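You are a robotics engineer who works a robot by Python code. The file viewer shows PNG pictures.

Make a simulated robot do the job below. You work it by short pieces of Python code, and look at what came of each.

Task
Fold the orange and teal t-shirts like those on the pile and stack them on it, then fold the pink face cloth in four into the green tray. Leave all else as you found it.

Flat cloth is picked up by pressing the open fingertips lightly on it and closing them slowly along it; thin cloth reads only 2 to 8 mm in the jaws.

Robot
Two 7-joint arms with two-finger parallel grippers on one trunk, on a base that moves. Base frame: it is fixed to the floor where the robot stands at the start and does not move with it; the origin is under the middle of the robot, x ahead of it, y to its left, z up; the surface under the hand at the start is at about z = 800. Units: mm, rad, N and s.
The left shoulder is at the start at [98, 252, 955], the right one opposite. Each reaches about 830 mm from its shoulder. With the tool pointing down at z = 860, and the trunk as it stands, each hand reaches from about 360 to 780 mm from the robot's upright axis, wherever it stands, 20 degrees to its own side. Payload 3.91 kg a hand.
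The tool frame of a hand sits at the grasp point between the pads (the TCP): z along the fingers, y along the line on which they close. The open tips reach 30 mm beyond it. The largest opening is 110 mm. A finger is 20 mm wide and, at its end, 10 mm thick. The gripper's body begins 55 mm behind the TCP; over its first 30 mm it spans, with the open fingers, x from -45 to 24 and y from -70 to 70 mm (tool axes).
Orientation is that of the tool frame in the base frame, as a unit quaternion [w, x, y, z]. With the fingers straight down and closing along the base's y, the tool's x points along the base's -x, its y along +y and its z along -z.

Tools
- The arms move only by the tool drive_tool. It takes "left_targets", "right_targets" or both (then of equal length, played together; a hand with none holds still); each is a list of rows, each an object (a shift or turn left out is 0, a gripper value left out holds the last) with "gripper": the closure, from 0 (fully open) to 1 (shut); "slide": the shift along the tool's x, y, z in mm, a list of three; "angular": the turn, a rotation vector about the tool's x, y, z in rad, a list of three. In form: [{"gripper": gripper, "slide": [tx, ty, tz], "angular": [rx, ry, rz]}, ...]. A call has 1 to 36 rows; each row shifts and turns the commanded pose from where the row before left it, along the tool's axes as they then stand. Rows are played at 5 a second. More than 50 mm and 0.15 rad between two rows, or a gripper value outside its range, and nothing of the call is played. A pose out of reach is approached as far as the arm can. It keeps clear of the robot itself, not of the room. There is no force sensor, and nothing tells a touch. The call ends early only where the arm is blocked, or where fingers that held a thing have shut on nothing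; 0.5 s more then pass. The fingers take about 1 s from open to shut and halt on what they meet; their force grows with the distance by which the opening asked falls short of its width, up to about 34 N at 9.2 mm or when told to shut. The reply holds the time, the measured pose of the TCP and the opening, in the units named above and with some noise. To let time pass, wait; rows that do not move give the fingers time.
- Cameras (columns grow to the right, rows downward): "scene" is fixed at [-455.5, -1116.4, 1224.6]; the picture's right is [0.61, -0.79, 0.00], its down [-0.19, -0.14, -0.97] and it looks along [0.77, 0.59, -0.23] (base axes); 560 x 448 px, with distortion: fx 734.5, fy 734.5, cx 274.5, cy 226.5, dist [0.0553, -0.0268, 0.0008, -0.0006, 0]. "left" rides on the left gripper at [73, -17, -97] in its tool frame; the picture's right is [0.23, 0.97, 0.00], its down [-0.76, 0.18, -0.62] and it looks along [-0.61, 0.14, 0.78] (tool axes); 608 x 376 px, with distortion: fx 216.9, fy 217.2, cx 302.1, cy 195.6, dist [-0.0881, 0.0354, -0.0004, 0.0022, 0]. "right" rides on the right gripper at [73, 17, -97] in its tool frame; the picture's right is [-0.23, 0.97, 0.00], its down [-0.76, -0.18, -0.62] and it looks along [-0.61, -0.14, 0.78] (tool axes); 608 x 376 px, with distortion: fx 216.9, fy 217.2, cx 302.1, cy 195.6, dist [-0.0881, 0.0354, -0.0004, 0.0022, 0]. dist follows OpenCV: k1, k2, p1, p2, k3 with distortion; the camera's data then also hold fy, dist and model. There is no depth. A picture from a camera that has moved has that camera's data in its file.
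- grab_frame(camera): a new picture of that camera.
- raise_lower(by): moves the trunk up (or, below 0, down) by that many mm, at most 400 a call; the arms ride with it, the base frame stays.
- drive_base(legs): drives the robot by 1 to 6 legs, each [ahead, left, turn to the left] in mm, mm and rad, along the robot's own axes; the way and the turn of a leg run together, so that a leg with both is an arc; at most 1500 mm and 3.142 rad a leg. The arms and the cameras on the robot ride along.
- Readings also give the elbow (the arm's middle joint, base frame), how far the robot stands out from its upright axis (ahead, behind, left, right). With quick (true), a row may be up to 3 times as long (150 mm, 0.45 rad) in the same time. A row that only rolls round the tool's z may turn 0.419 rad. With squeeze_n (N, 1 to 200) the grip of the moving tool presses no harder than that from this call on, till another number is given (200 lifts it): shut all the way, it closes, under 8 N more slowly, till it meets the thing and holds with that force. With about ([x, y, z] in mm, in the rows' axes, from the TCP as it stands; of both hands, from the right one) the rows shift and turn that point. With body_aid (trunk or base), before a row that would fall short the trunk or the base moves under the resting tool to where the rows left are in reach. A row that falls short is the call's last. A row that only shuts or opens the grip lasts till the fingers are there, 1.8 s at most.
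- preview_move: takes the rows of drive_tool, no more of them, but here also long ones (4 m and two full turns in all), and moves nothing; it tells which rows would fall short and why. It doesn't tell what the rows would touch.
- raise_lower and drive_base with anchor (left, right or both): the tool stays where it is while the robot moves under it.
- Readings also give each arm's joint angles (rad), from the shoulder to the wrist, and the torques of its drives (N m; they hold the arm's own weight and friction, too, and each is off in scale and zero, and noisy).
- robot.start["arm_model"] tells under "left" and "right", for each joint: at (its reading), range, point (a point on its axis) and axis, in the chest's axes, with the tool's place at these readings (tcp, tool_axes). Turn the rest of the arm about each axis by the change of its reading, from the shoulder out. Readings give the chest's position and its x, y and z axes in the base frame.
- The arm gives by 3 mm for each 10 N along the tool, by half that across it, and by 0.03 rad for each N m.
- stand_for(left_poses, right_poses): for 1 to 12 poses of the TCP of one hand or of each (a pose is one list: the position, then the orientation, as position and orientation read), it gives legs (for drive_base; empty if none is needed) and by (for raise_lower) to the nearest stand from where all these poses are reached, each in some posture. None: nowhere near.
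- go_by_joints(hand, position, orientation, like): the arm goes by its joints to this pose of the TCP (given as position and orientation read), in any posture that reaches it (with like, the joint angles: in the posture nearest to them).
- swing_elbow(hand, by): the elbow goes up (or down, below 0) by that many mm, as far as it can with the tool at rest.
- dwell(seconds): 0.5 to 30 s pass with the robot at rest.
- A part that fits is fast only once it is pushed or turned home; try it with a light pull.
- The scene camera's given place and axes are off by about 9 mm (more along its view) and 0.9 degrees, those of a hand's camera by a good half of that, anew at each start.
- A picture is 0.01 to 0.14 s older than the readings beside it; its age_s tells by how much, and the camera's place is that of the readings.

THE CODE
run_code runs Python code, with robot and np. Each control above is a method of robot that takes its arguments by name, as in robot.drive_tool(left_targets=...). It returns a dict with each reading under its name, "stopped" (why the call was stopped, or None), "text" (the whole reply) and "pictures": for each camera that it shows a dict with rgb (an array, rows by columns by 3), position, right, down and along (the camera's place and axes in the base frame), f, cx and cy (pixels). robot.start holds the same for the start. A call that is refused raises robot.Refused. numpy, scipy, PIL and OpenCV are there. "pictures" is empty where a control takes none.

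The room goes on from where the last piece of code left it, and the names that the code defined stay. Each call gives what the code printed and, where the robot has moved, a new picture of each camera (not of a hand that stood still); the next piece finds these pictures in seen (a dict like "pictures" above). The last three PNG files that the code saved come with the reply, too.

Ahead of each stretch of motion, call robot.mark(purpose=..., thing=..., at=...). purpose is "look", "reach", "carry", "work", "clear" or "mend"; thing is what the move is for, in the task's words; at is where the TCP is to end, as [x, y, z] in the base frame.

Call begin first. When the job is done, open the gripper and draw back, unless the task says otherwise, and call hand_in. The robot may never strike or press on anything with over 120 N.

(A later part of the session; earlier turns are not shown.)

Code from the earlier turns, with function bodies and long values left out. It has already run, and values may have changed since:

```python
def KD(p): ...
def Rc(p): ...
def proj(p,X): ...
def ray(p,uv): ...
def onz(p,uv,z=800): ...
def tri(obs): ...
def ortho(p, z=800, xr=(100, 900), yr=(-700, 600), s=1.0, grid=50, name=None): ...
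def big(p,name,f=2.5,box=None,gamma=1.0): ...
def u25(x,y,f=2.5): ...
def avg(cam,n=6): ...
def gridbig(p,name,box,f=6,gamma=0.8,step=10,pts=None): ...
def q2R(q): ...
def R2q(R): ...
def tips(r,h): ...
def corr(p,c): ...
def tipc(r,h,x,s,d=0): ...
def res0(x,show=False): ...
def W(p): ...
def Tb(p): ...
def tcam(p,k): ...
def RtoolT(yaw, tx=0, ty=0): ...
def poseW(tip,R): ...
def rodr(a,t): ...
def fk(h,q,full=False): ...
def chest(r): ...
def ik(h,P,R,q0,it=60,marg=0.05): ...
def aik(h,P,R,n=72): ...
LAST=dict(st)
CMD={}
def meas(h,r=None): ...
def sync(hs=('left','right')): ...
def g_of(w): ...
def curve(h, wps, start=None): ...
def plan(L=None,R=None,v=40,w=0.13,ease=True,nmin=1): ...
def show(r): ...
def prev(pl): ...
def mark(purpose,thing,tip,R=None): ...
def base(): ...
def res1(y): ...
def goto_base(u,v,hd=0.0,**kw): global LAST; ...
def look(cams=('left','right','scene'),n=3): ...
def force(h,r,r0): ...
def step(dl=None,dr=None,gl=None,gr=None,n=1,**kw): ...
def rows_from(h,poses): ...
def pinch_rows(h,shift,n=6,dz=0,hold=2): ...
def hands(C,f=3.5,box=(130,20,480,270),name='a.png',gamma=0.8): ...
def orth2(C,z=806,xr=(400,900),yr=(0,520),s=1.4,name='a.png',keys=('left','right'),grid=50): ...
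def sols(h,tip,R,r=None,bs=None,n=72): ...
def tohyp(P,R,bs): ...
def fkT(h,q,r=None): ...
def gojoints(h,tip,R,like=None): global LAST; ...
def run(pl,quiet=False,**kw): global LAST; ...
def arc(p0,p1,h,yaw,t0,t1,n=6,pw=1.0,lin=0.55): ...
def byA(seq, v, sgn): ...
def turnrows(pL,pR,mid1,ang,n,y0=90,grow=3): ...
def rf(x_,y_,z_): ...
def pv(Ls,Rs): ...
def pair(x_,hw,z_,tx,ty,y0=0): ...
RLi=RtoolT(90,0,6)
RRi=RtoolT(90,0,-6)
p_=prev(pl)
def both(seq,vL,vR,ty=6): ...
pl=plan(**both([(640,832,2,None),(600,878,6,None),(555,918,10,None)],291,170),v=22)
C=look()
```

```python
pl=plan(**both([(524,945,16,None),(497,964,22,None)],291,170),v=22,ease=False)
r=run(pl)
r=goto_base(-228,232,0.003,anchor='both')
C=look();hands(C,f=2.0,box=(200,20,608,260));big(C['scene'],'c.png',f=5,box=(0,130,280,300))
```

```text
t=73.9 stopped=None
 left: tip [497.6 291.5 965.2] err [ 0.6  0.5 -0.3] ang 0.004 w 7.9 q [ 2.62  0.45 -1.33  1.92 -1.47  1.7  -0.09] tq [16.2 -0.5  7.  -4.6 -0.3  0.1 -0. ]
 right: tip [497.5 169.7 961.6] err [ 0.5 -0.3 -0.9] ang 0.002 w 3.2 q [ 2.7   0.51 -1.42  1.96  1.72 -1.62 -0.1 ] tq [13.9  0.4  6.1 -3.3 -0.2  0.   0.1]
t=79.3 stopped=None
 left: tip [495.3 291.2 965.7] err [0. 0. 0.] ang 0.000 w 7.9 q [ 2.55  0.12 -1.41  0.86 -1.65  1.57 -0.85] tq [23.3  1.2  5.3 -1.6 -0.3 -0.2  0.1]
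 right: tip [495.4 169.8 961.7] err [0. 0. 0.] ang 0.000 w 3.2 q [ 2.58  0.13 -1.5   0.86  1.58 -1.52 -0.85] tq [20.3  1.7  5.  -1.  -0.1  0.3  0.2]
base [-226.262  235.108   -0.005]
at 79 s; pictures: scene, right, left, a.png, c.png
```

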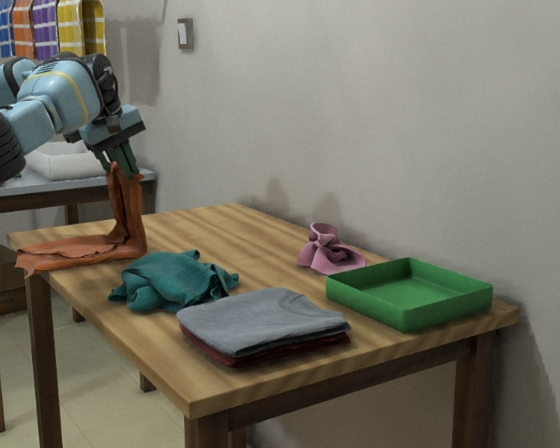

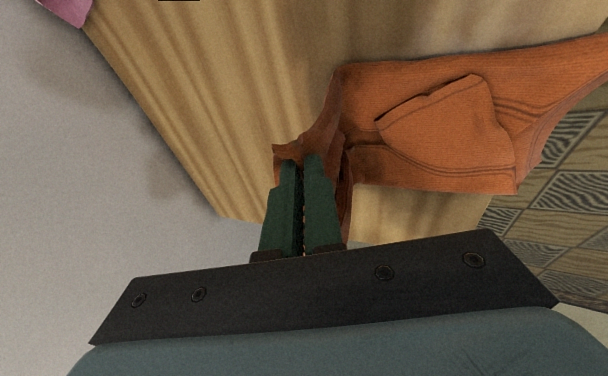

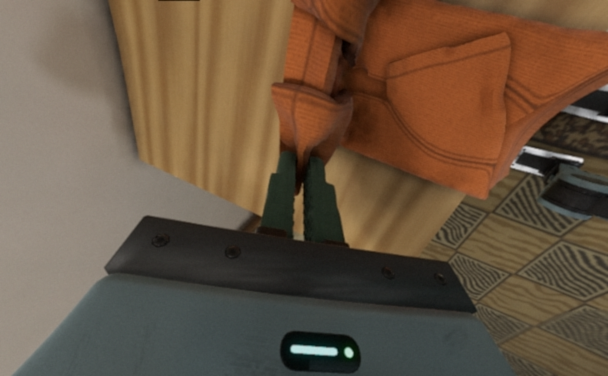

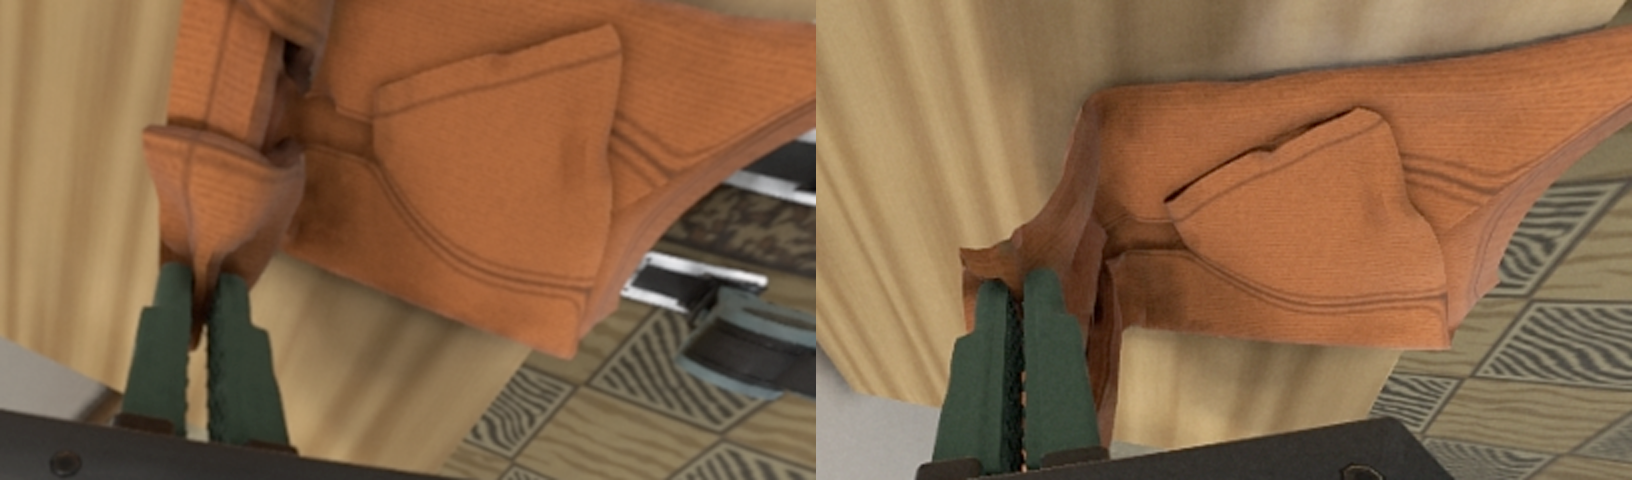

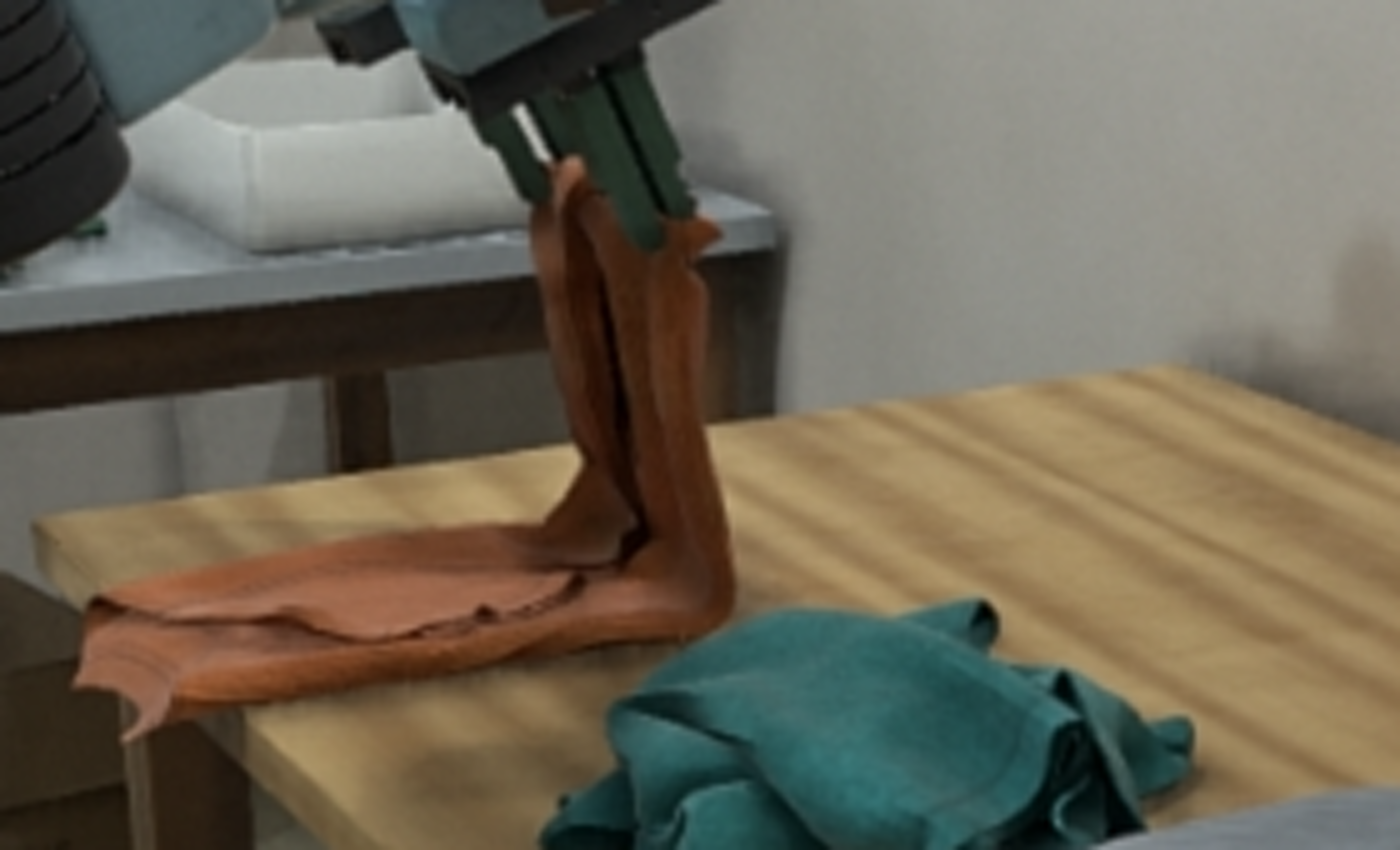

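```python
pl=plan(**both([(445,944,27,None),(392,902,31,None),(352,856,34,None),(335,828,36,None)],293,172),v=21)
p_=prev(pl)
if 'every row' in p_['text']:
    r=run(pl)
    C=look();hands(C,f=2.0,box=(60,20,468,260));big(C['scene'],'c.png',f=6,box=(0,180,220,320));orth2(C,z=812,xr=(240,560),yr=(100,380),s=2.4,grid=20,name='b.png')
```

```text
preview: every row is in reach
t=82.2 stopped=None
 left: tip [335.  292.3 829.5] err [-0.  -0.7 -0. ] ang 0.002 w 7.9 q [ 2.36  0.52 -1.54  2.07 -2.06  1.48 -0.03] tq [17.4 -0.8  7.7 -2.6 -0.5  0.1  0. ]
 right: tip [334.5 172.1 826.8] err [-0.5  0.1  0.3] ang 0.003 w 3.2 q [ 2.46  0.51 -1.66  2.06  1.12 -1.39  0.02] tq [15.2  0.3  7.4 -1.6 -0.3 -0.1  0.1]
at 82 s; pictures: scene, right, left, a.png, c.png, b.png
```

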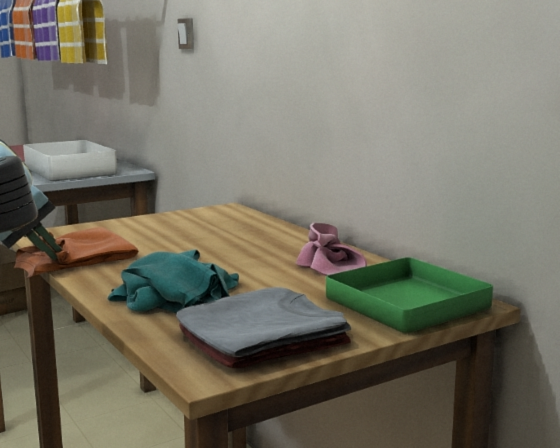

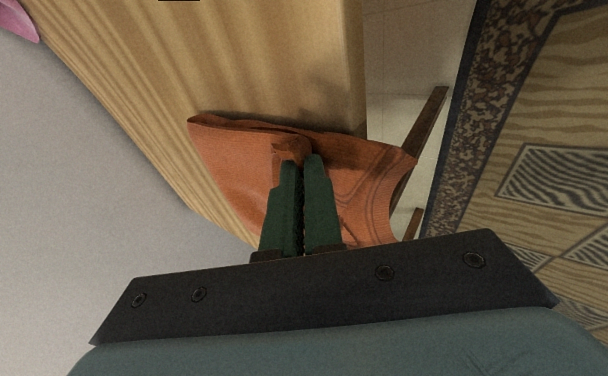

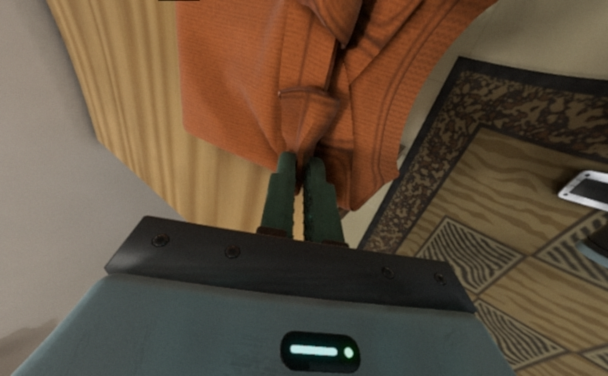

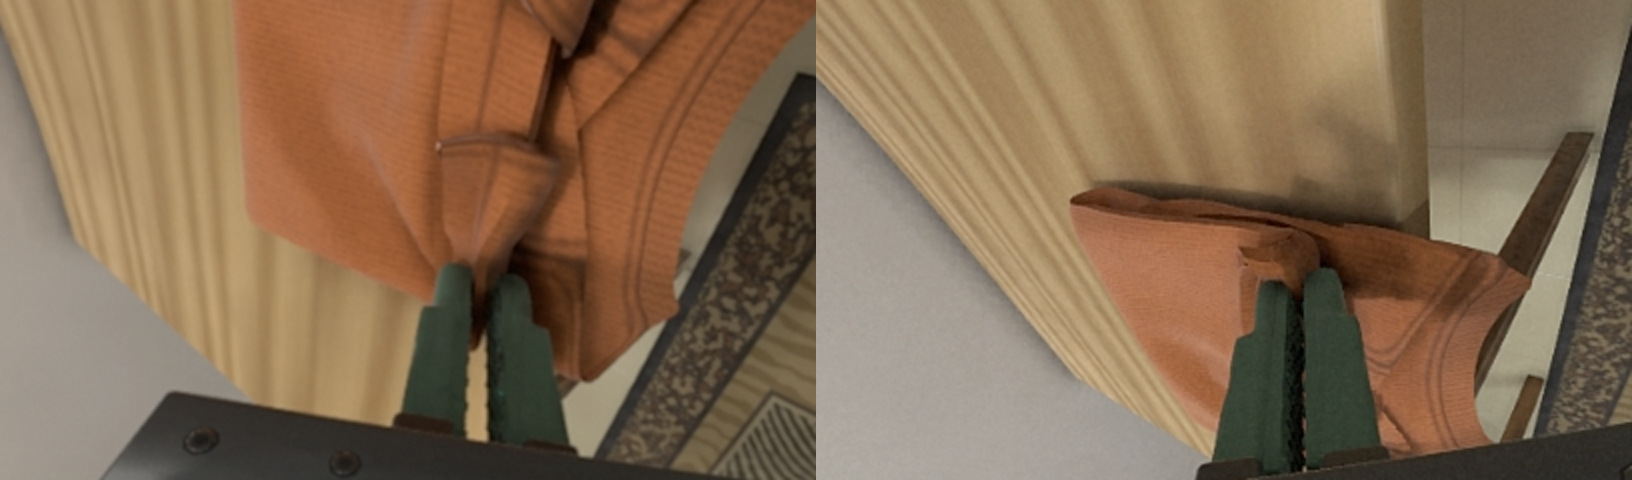

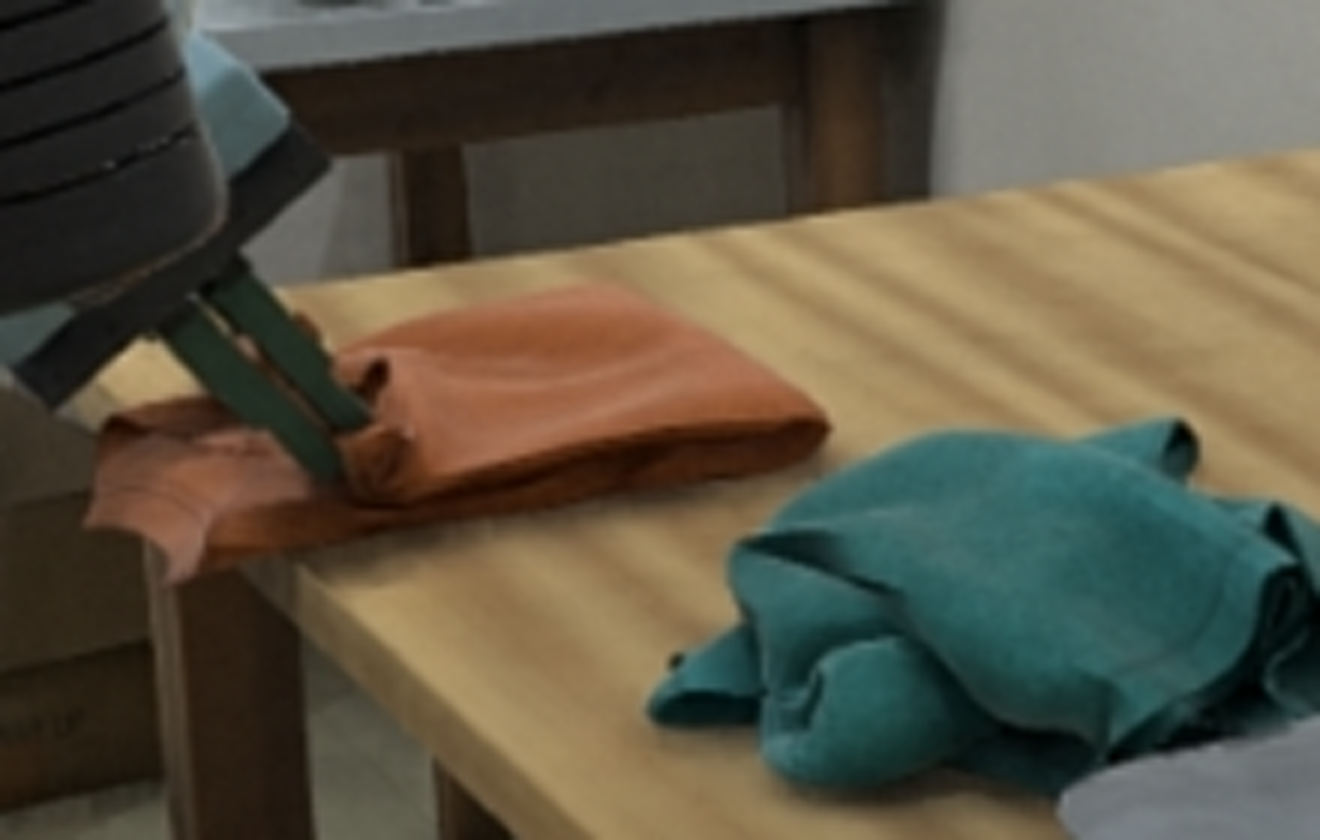

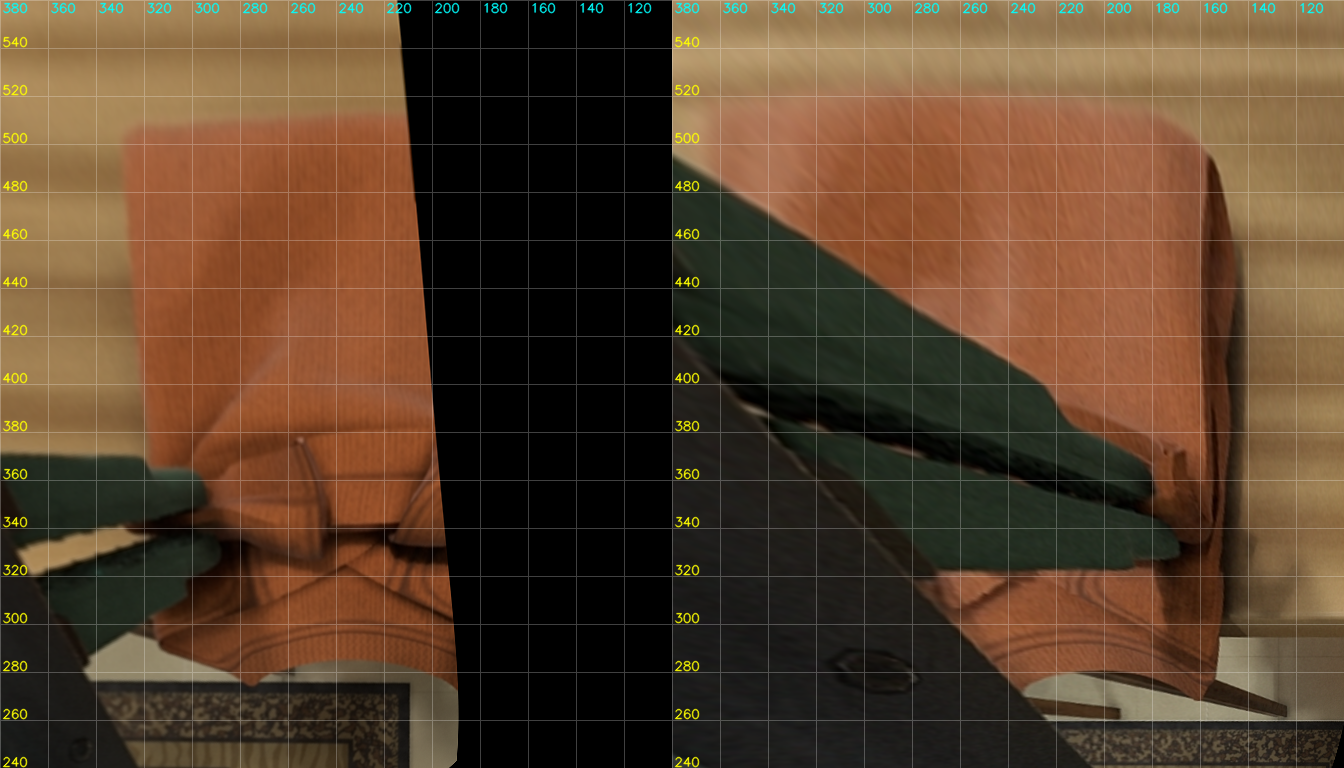

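```python
def byA(seq,v,sgn,ty=0,dz=0):
    out=[]
    for u,z,w,t in seq:
        R_=RtoolT(90,t,ty);k=sgn*(w/2+5)
        out.append((np.array([u,v,z+dz])+k*R_[:,1],R_,g_of(w) if w>5 else None))
    return out
seq=[(352,838,22,29),(368,839,40,21),(386,837,56,13),(397,831,62,5),(397,824,62,-2),(386,821.5,62,-8),(368,821,62,-11),(349,820,62,-12),(330,818.5,62,-12),(311,816.5,62,-10),(292,815,62,-5),(274,815,62,2),(262,822,62,10)]
pl={'left':byA(seq,290,1,6,1.2),'right':byA(seq,174,1,-6,-1.2)}
p_=prev(pl)
if 'every row' in p_['text']:
    mark('clear','orange t-shirt',pl['left'][-1][0])
    r=run(pl)
    C=look();hands(C,f=2.0,box=(0,0,408,260));big(C['scene'],'c.png',f=6,box=(0,180,220,320));orth2(C,z=812,xr=(240,560),yr=(100,380),s=2.4,grid=20,name='b.png')
```

```text
preview: every row is in reach
t=85.3 stopped=None
 left: tip [227.  289.6 816.3] err [ 0.5 -0.4 -0.7] ang 0.009 w 61.9 q [ 2.38  0.51 -1.46  2.11 -1.56  1.56  0.03] tq [16.5 -0.8  7.7 -3.  -0.2  0.1 -0. ]
 right: tip [226.7 174.  814.8] err [0.1 0.  0.2] ang 0.008 w 62.3 q [ 2.48  0.51 -1.57  2.11  1.62 -1.46  0.03] tq [14.1  0.2  6.9 -1.7  0.  -0.1  0.1]
at 85 s; pictures: scene, right, left, a.png, c.png, b.png
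```

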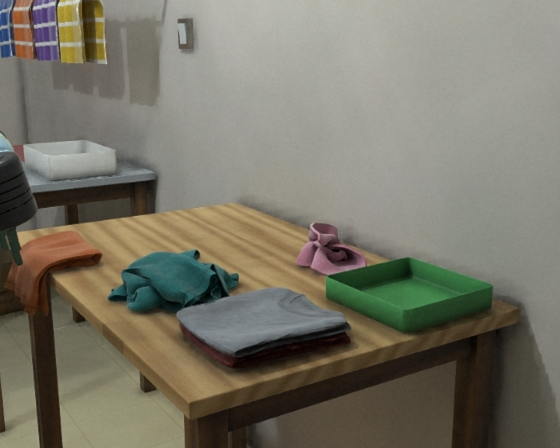

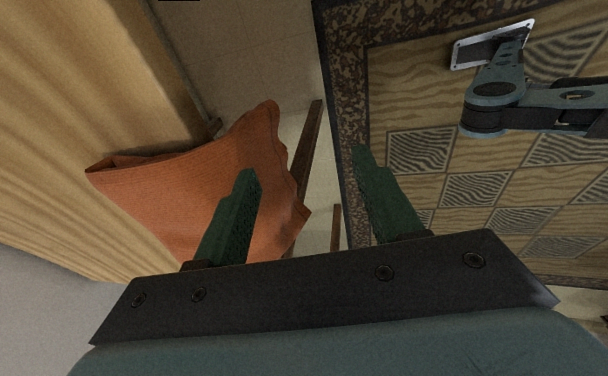

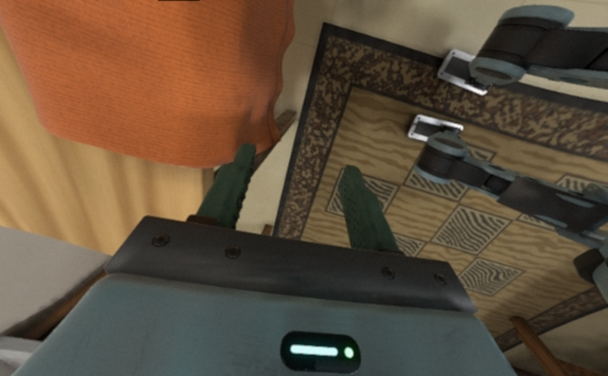

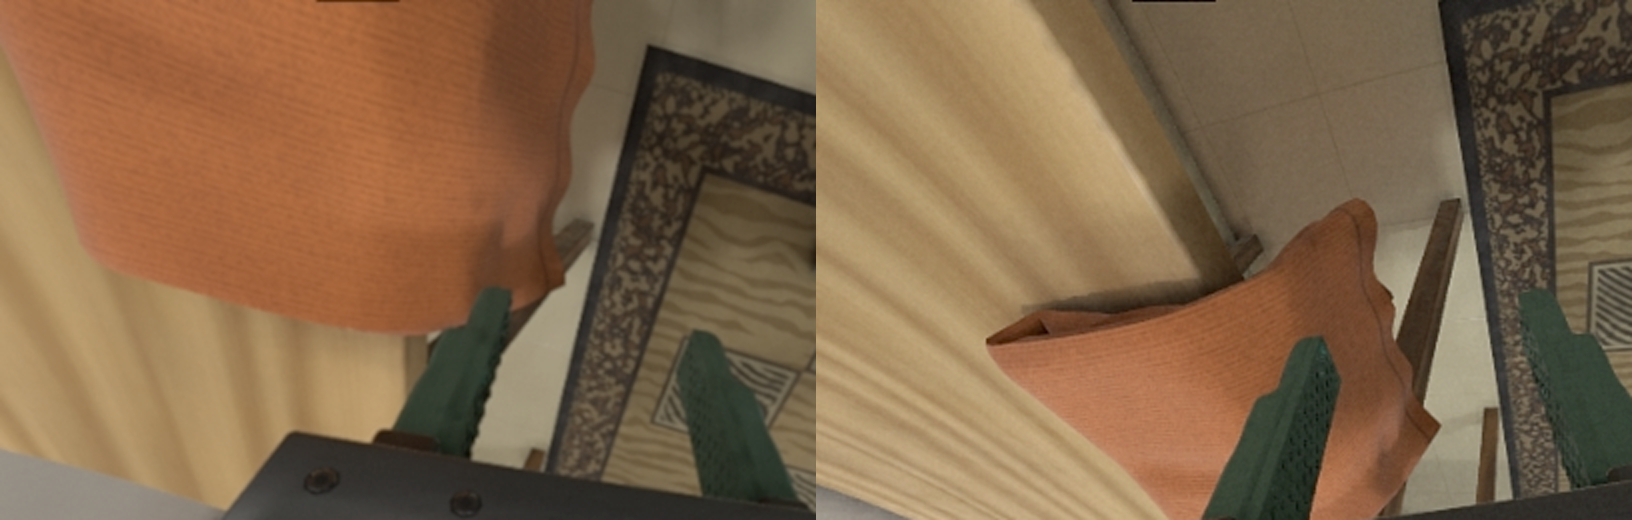

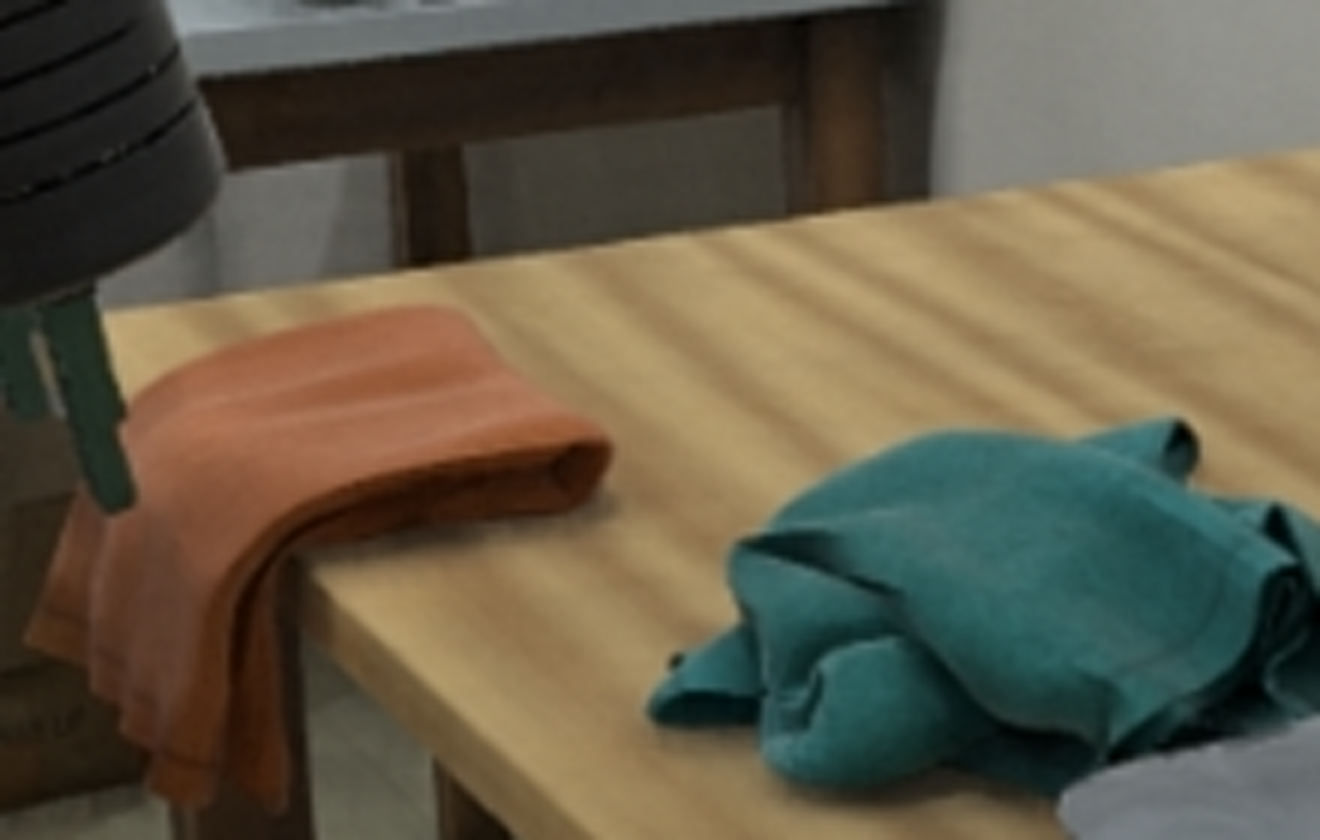

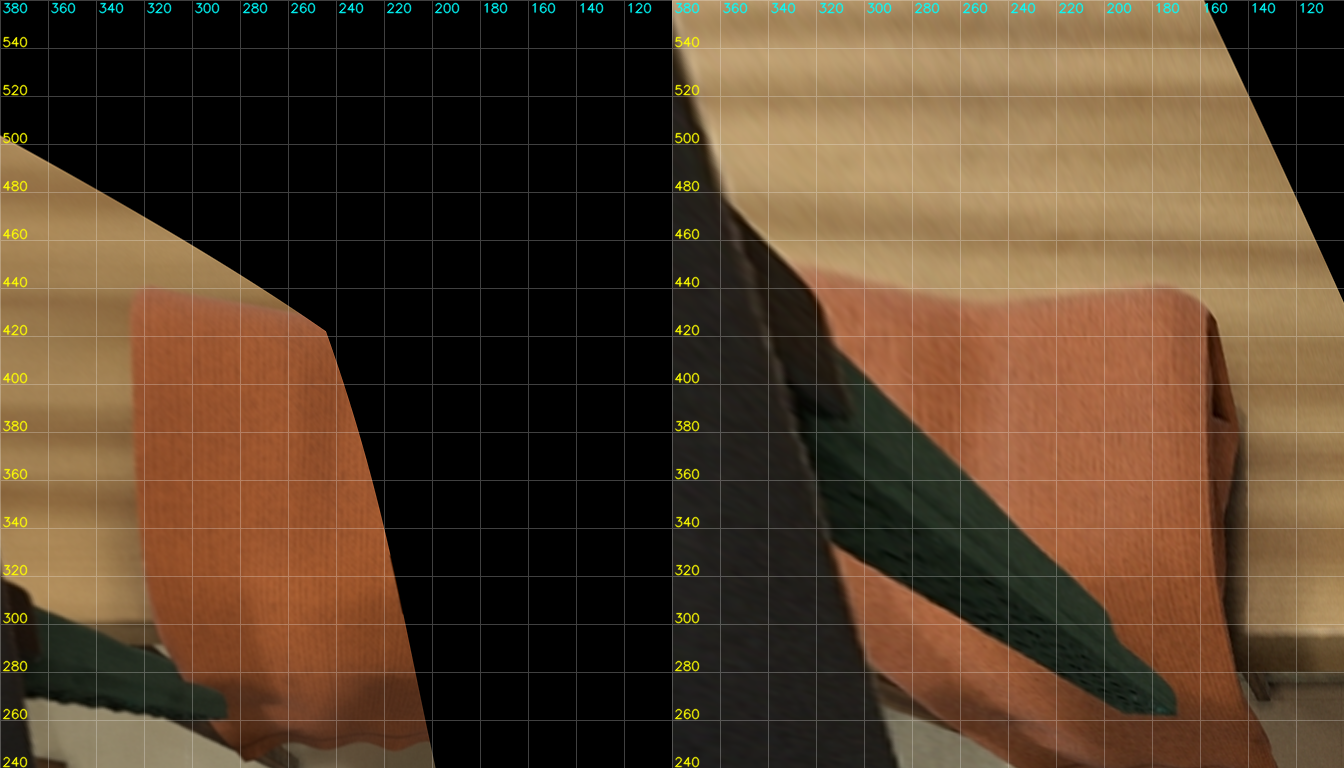

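```python
mark('mend','orange t-shirt',(378,294,813))
L_=[((222,291,850),RtoolT(90,8,6),None),((270,293,882),RtoolT(90,4,6),g_of(50)),((360,294,872),RtoolT(90,0,6),g_of(46)),((378,294,838),RLi,None),((378,294,811.5),RLi,None)]
R_=[((222,175,848),RtoolT(90,8,-6),None),((270,179,880),RtoolT(90,4,-6),g_of(50)),((360,182,870),RtoolT(90,0,-6),g_of(46)),((378,182,836),RRi,None),((378,182,808),RRi,None)]
pl=plan(L=L_,R=R_,v=[30,40,40,30,14])
r=run(pl)
C=look(n=2);big(C['scene'],'c.png',f=6,box=(0,180,220,320))
```

```text
t=87.7 stopped=None
 left: tip [377.5 294.2 813.9] err [-0.5  0.2  2.4] ang 0.003 w 46.1 q [ 2.32  0.32 -1.47  1.33 -1.47  1.63 -0.55] tq [19.5  0.1  6.  -1.7 -0.1  0.   0. ]
 right: tip [377.3 182.5 810.4] err [-0.7  0.5  2.4] ang 0.006 w 46.1 q [ 2.38  0.29 -1.57  1.31  1.75 -1.55 -0.55] tq [17.   1.4  5.9 -0.3  0.1 -0.1  0.2]
at 88 s; pictures: scene, right, left, c.png
```

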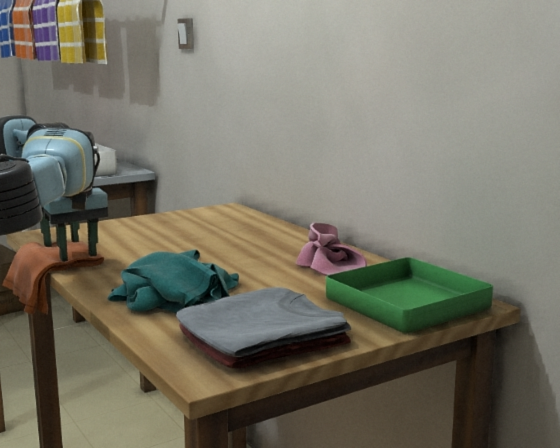

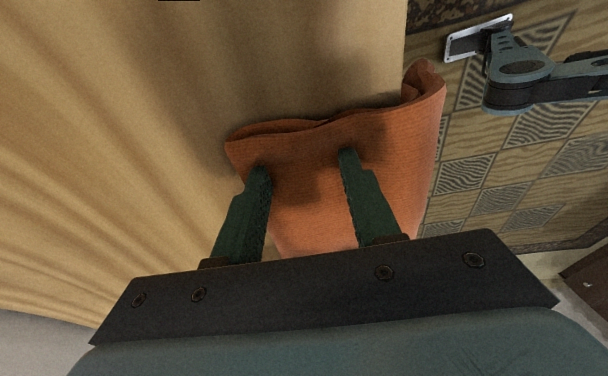

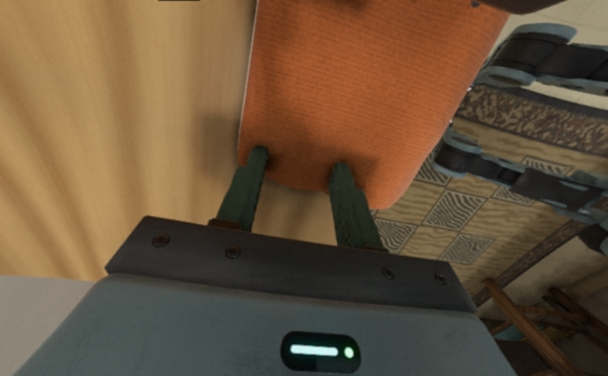

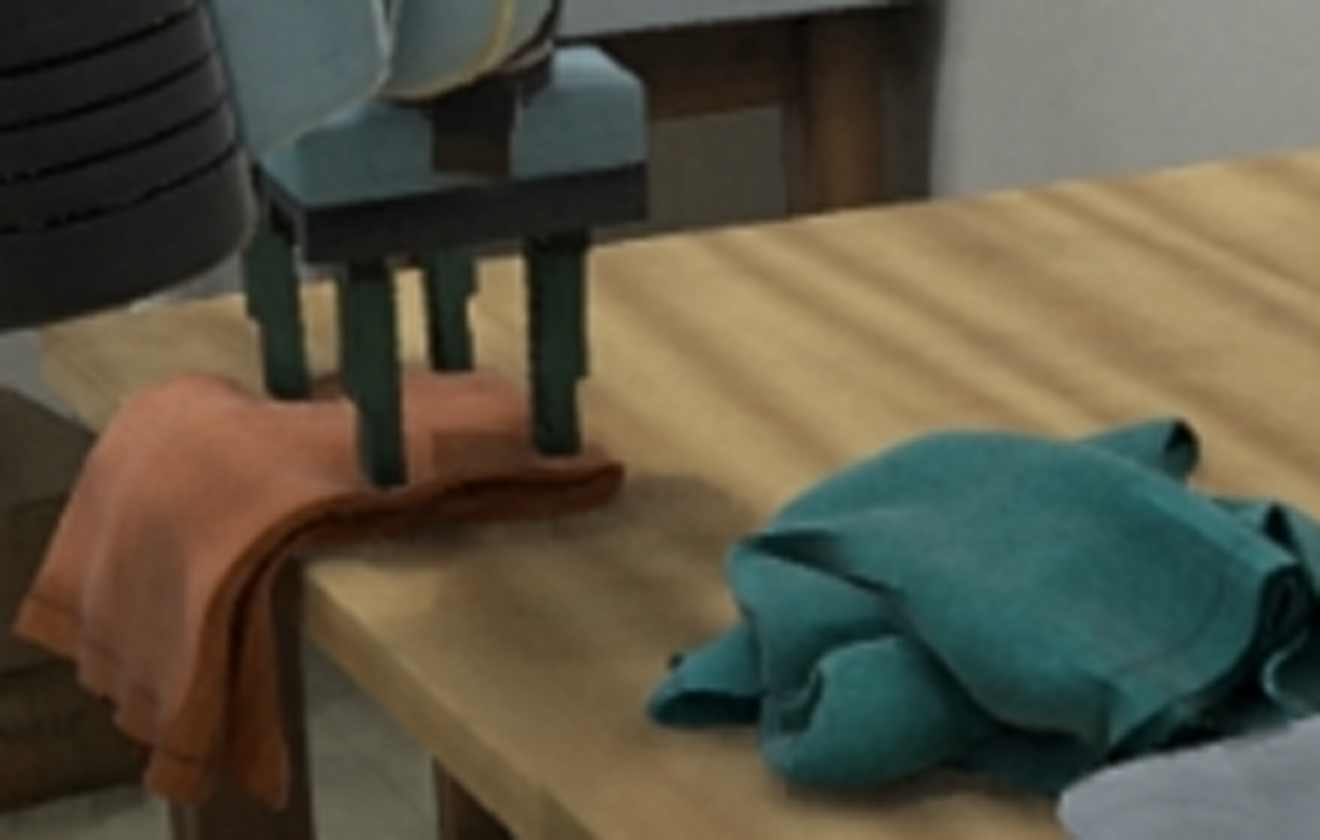

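```python
mark('mend','orange t-shirt',(448,294,813))
tl,tr=CMD['left'][0],CMD['right'][0]
pl=plan(L=[(tl+[70,0,0.4],RLi,None)],R=[(tr+[70,0,0.4],RRi,None)],v=14)
r=run(pl)
C=look();hands(C,f=2.0,box=(200,0,608,260));big(C['scene'],'c.png',f=7,box=(0,190,180,310));orth2(C,z=806,xr=(240,560),yr=(100,380),s=2.4,grid=20,name='b.png')
```

```text
t=89.5 stopped=None
 left: tip [447.4 294.  813.4] err [-0.6 -0.   1.5] ang 0.003 w 46.1 q [ 2.33  0.13 -1.48  0.86 -1.49  1.64 -0.83] tq [22.   0.4  4.6 -1.5 -0.4 -0.2  0. ]
 right: tip [447.4 182.  809.9] err [-0.6  0.   1.5] ang 0.002 w 46.1 q [ 2.36  0.1  -1.55  0.83  1.72 -1.6  -0.83] tq [19.6  1.5  4.7 -0.5 -0.1  0.1  0.2]
at 90 s; pictures: scene, right, left, a.png, c.png, b.png
```

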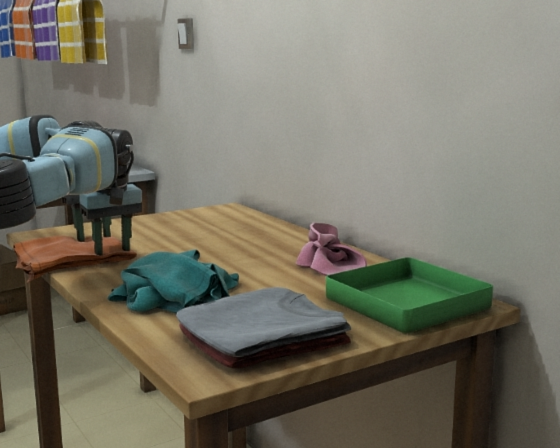

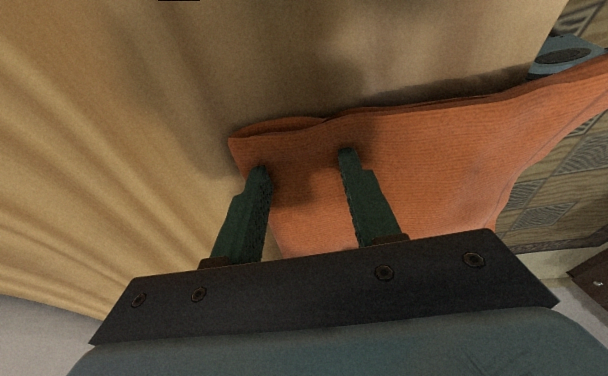

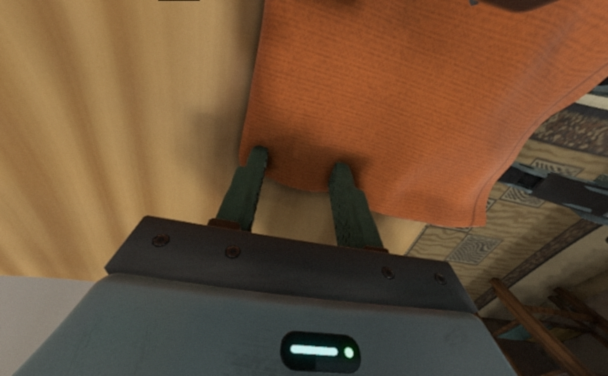

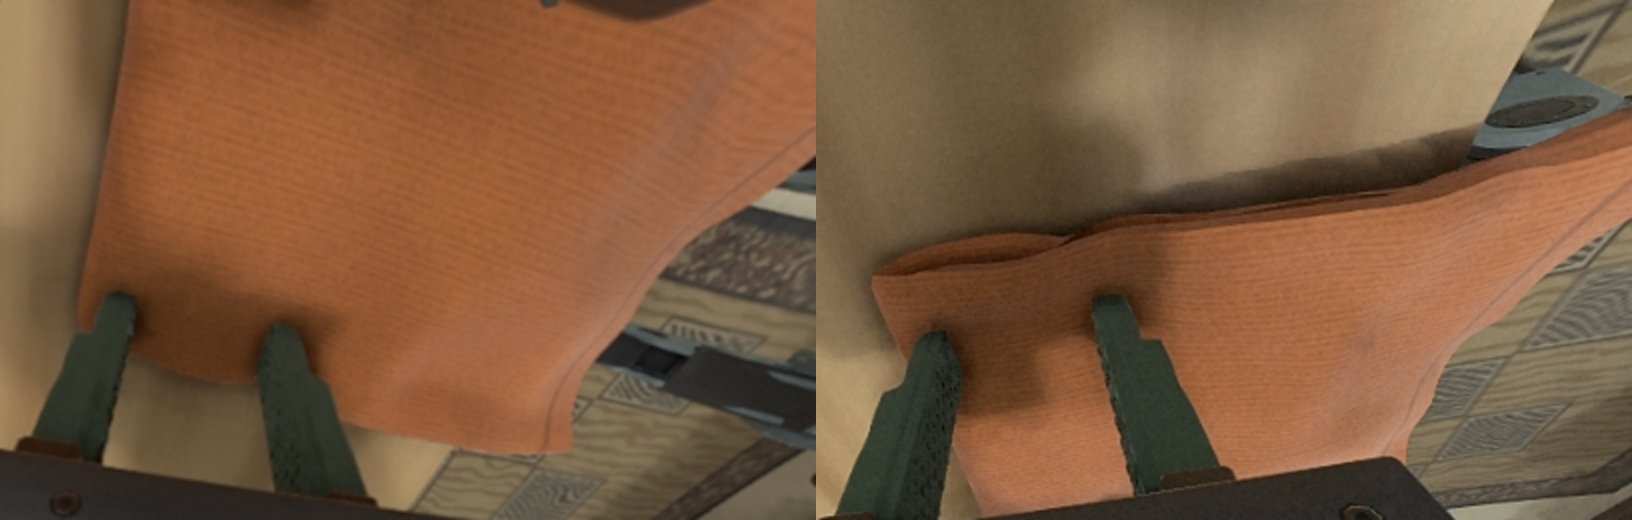

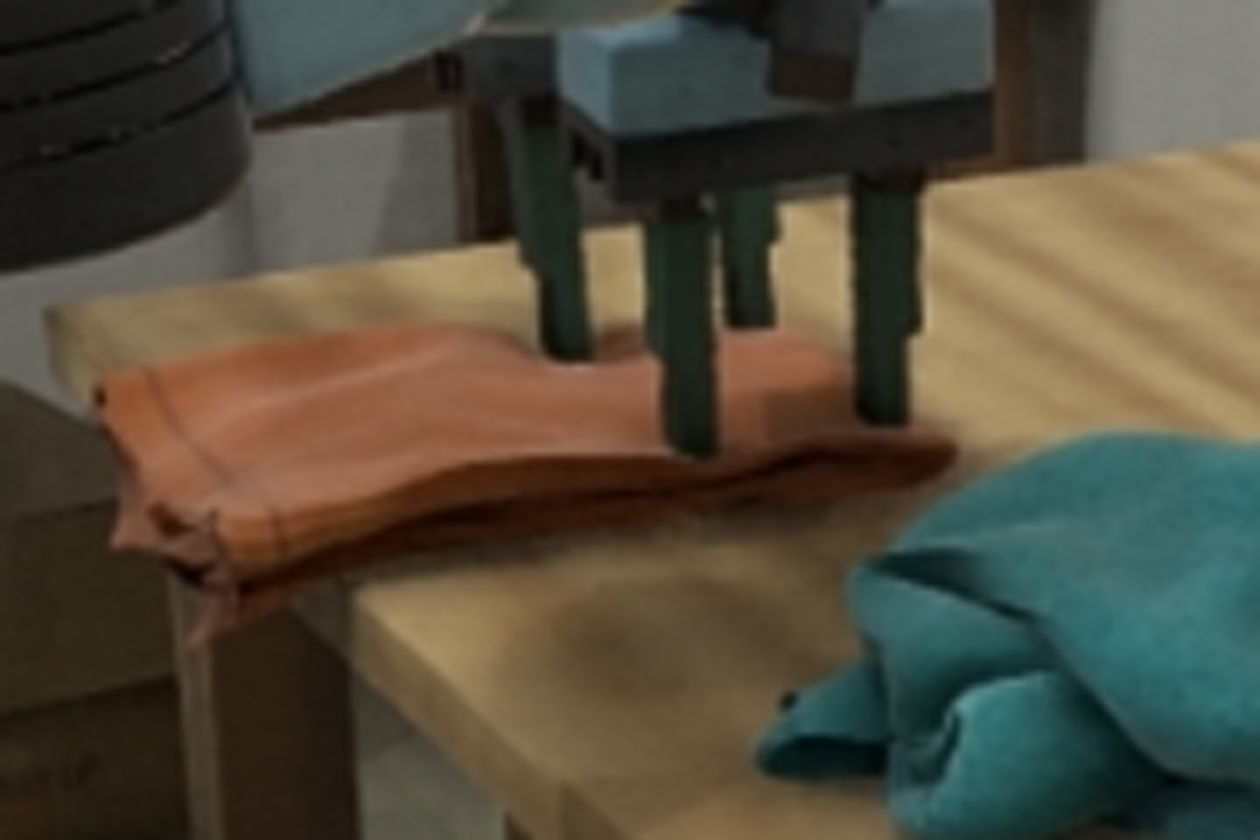

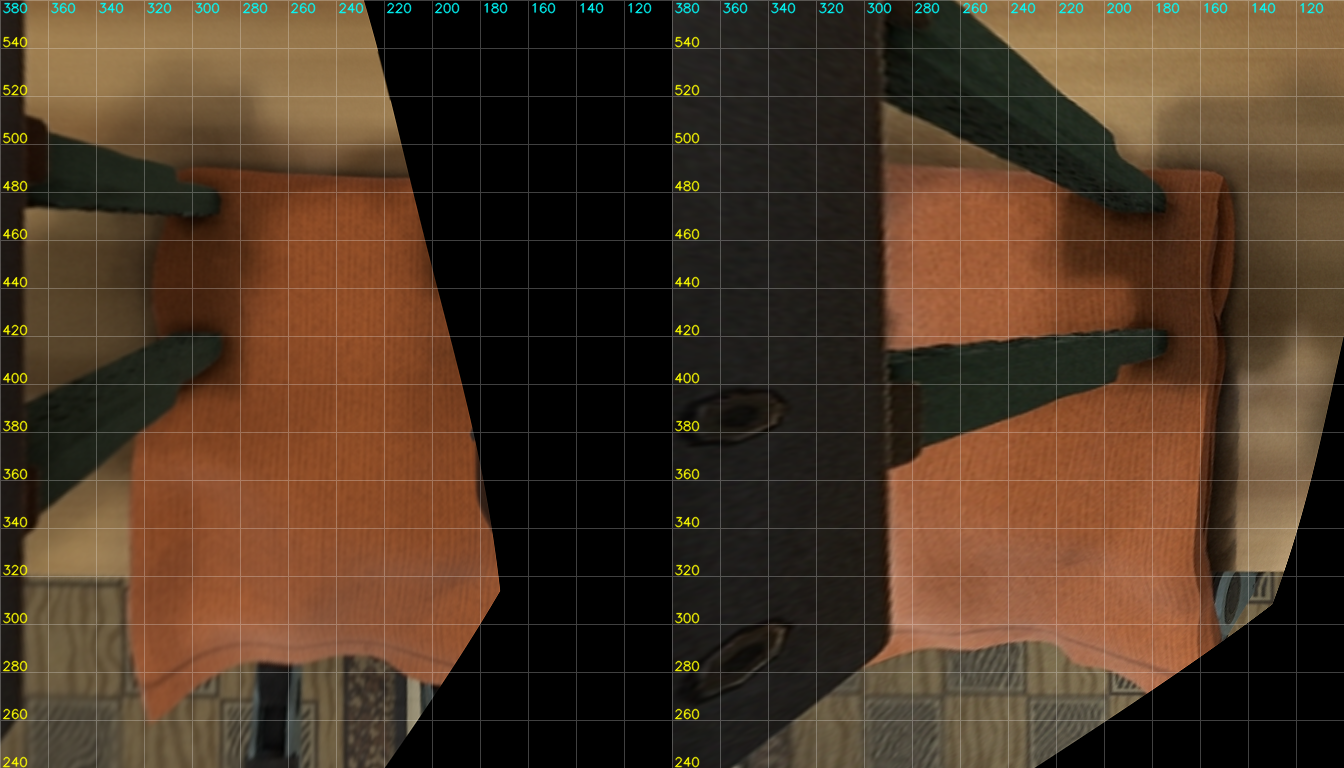

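```python
def two(seq,vL,vR):
    return dict(L=[((u,vL+dv,z+0.8),RtoolT(90,tx,ty),g) for u,dv,z,tx,ty,g in seq],R=[((u,vR-dv,z-0.8),RtoolT(90,tx,-ty),g) for u,dv,z,tx,ty,g in seq])
pl=plan(**two([(446,-4,842,0,6,None),(400,0,890,16,8,g_of(60)),(310,0,895,40,10,g_of(80)),(252,0,850,58,10,None),(252,0,808,67,10,None)],298,178),v=[24,40,40,36,26])
p_=prev(pl);print(len(pl['left']))
if 'every row' in p_['text']:
    mark('reach','orange t-shirt',(310,298,804),RtoolT(90,67,10))
    r=run(pl)
    C=look();hands(C,f=2.0,box=(100,0,508,260));big(C['scene'],'c.png',f=7,box=(0,190,180,310))
```

```text
preview: left hand would fall short: row 10, 11, 12 (row 10: joint 4 at its end (1 is at the shoulder); short by 13.0 mm and 0.052 rad; the last pose is in reach with the trunk moved by 50.0 mm; with body_aid the robot looks for a place from which the rows are in reach)
right hand would fall short: row 11, 12 (row 11: joint 4 at its end (1 is at the shoulder); short by 28.0 mm and 0.105 rad; the last pose is in reach with the trunk moved by 50.0 mm; with body_aid the robot looks for a place from which the rows are in reach)
12
at 92 s; pictures: scene
```

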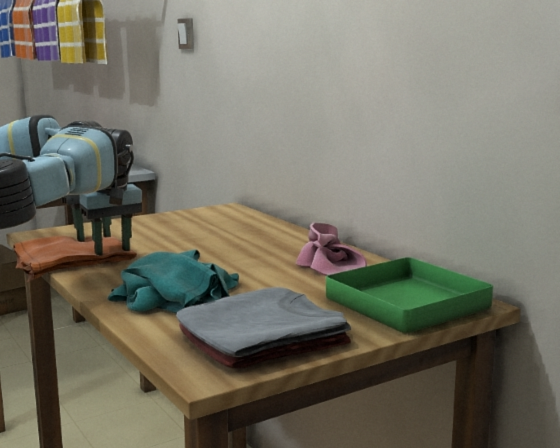

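```python
show(LAST); print(base())
pl=plan(**two([(446,-4,842,0,6,None),(410,0,888,18,8,g_of(64))],298,178),v=[24,36])
p_=prev(pl)
if 'every row' in p_['text']:
    mark('reach','orange t-shirt',(310,298,804),RtoolT(90,67,10))
    r=run(pl)
    r=goto_base(-312,238,0.003)
    pl=plan(**two([(280,0,880,42,10,g_of(80)),(254,0,842,59,10,None),(254,0,808,67,10,None)],298,178),v=[40,36,26])
    p_=prev(pl)
```

```text
t=89.5 stopped=None
 left: tip [447.4 294.  813.4] err [-0.6 -0.   1.5] ang 0.003 w 46.1 q [ 2.33  0.13 -1.48  0.86 -1.49  1.64 -0.83] tq [22.   0.4  4.6 -1.5 -0.4 -0.2  0. ]
 right: tip [447.4 182.  809.9] err [-0.6  0.   1.5] ang 0.002 w 46.1 q [ 2.36  0.1  -1.55  0.83  1.72 -1.6  -0.83] tq [19.6  1.5  4.7 -0.5 -0.1  0.1  0.2]
(np.float64(-226.35597732914914), np.float64(235.07314080380536), np.float64(-0.0048836082201149655))
preview: every row is in reach
t=94.1 stopped=None
 left: tip [410.  298.8 888.9] err [0.  0.8 0.1] ang 0.007 w 64.4 q [ 2.44  0.39 -1.44  1.46 -1.62  1.52 -0.5 ] tq [21.1 -1.   8.  -2.6 -0.2 -0.1  0. ]
 right: tip [409.4 178.2 887.7] err [-0.6  0.2  0.5] ang 0.006 w 63.7 q [ 2.51  0.36 -1.54  1.45  1.59 -1.45 -0.49] tq [18.3  1.3  7.5 -1.4 -0.1  0.3  0.2]
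t=95.5 stopped=None
 left: tip [324.7 306.5 888.9] err [0. 0. 0.] ang 0.000 w 64.4 q [ 2.44  0.39 -1.44  1.46 -1.62  1.53 -0.51] tq [21.1 -0.6  7.6 -2.4 -0.3 -0.2  0. ]
 right: tip [325.8 186.4 887.4] err [0. 0. 0.] ang 0.000 w 63.7 q [ 2.51  0.36 -1.54  1.44  1.59 -1.45 -0.49] tq [18.7  1.   7.5 -1.4 -0.1  0.1  0.2]
base [-313.927  233.691    0.008]
preview: every row is in reach
at 95 s; pictures: scene, right, left
```

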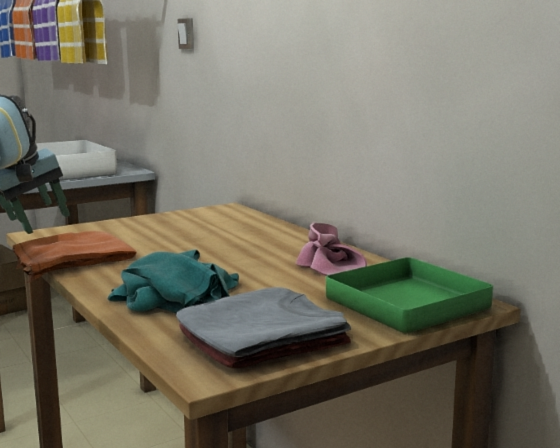

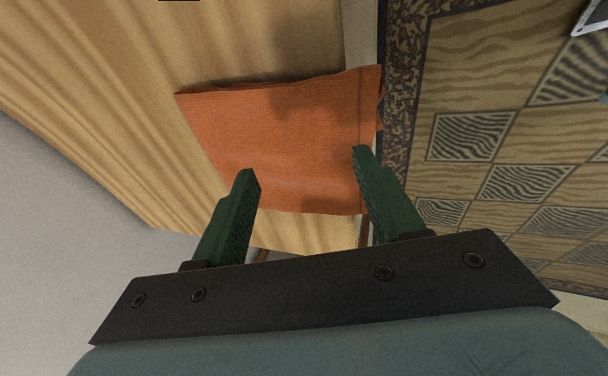

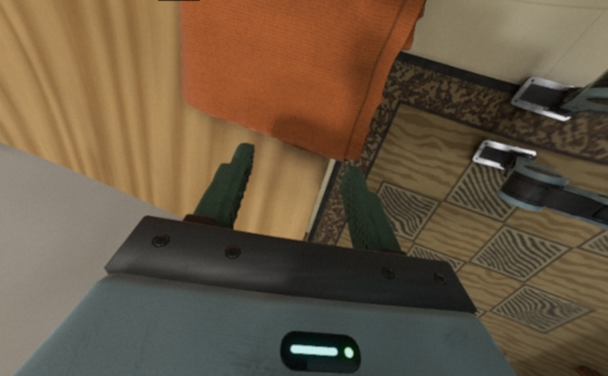

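```python
Cup=look()
r=run(pl)
C=look();hands(C,f=2.0,box=(100,0,508,260));big(C['scene'],'c.png',f=7,box=(0,190,180,310));orth2(Cup,z=810,xr=(240,560),yr=(100,380),s=2.4,grid=20,name='b.png')
```

```text
t=98.1 stopped=None
 left: tip [253.6 297.9 808.3] err [-0.4 -0.1 -0.5] ang 0.001 w 80.3 q [ 2.39  0.51 -1.94  2.3  -2.86  1.47  0.37] tq [16.1  0.1  7.  -1.4 -0.8  0.3  0. ]
 right: tip [254.2 177.6 806.9] err [ 0.2 -0.4 -0.3] ang 0.004 w 79.6 q [ 2.34  0.52 -1.9   2.3   0.28 -1.49  0.33] tq [15.1  1.3  6.3  0.4 -0.7 -0.2  0.1]
at 98 s; pictures: scene, right, left, a.png, c.png, b.png
```

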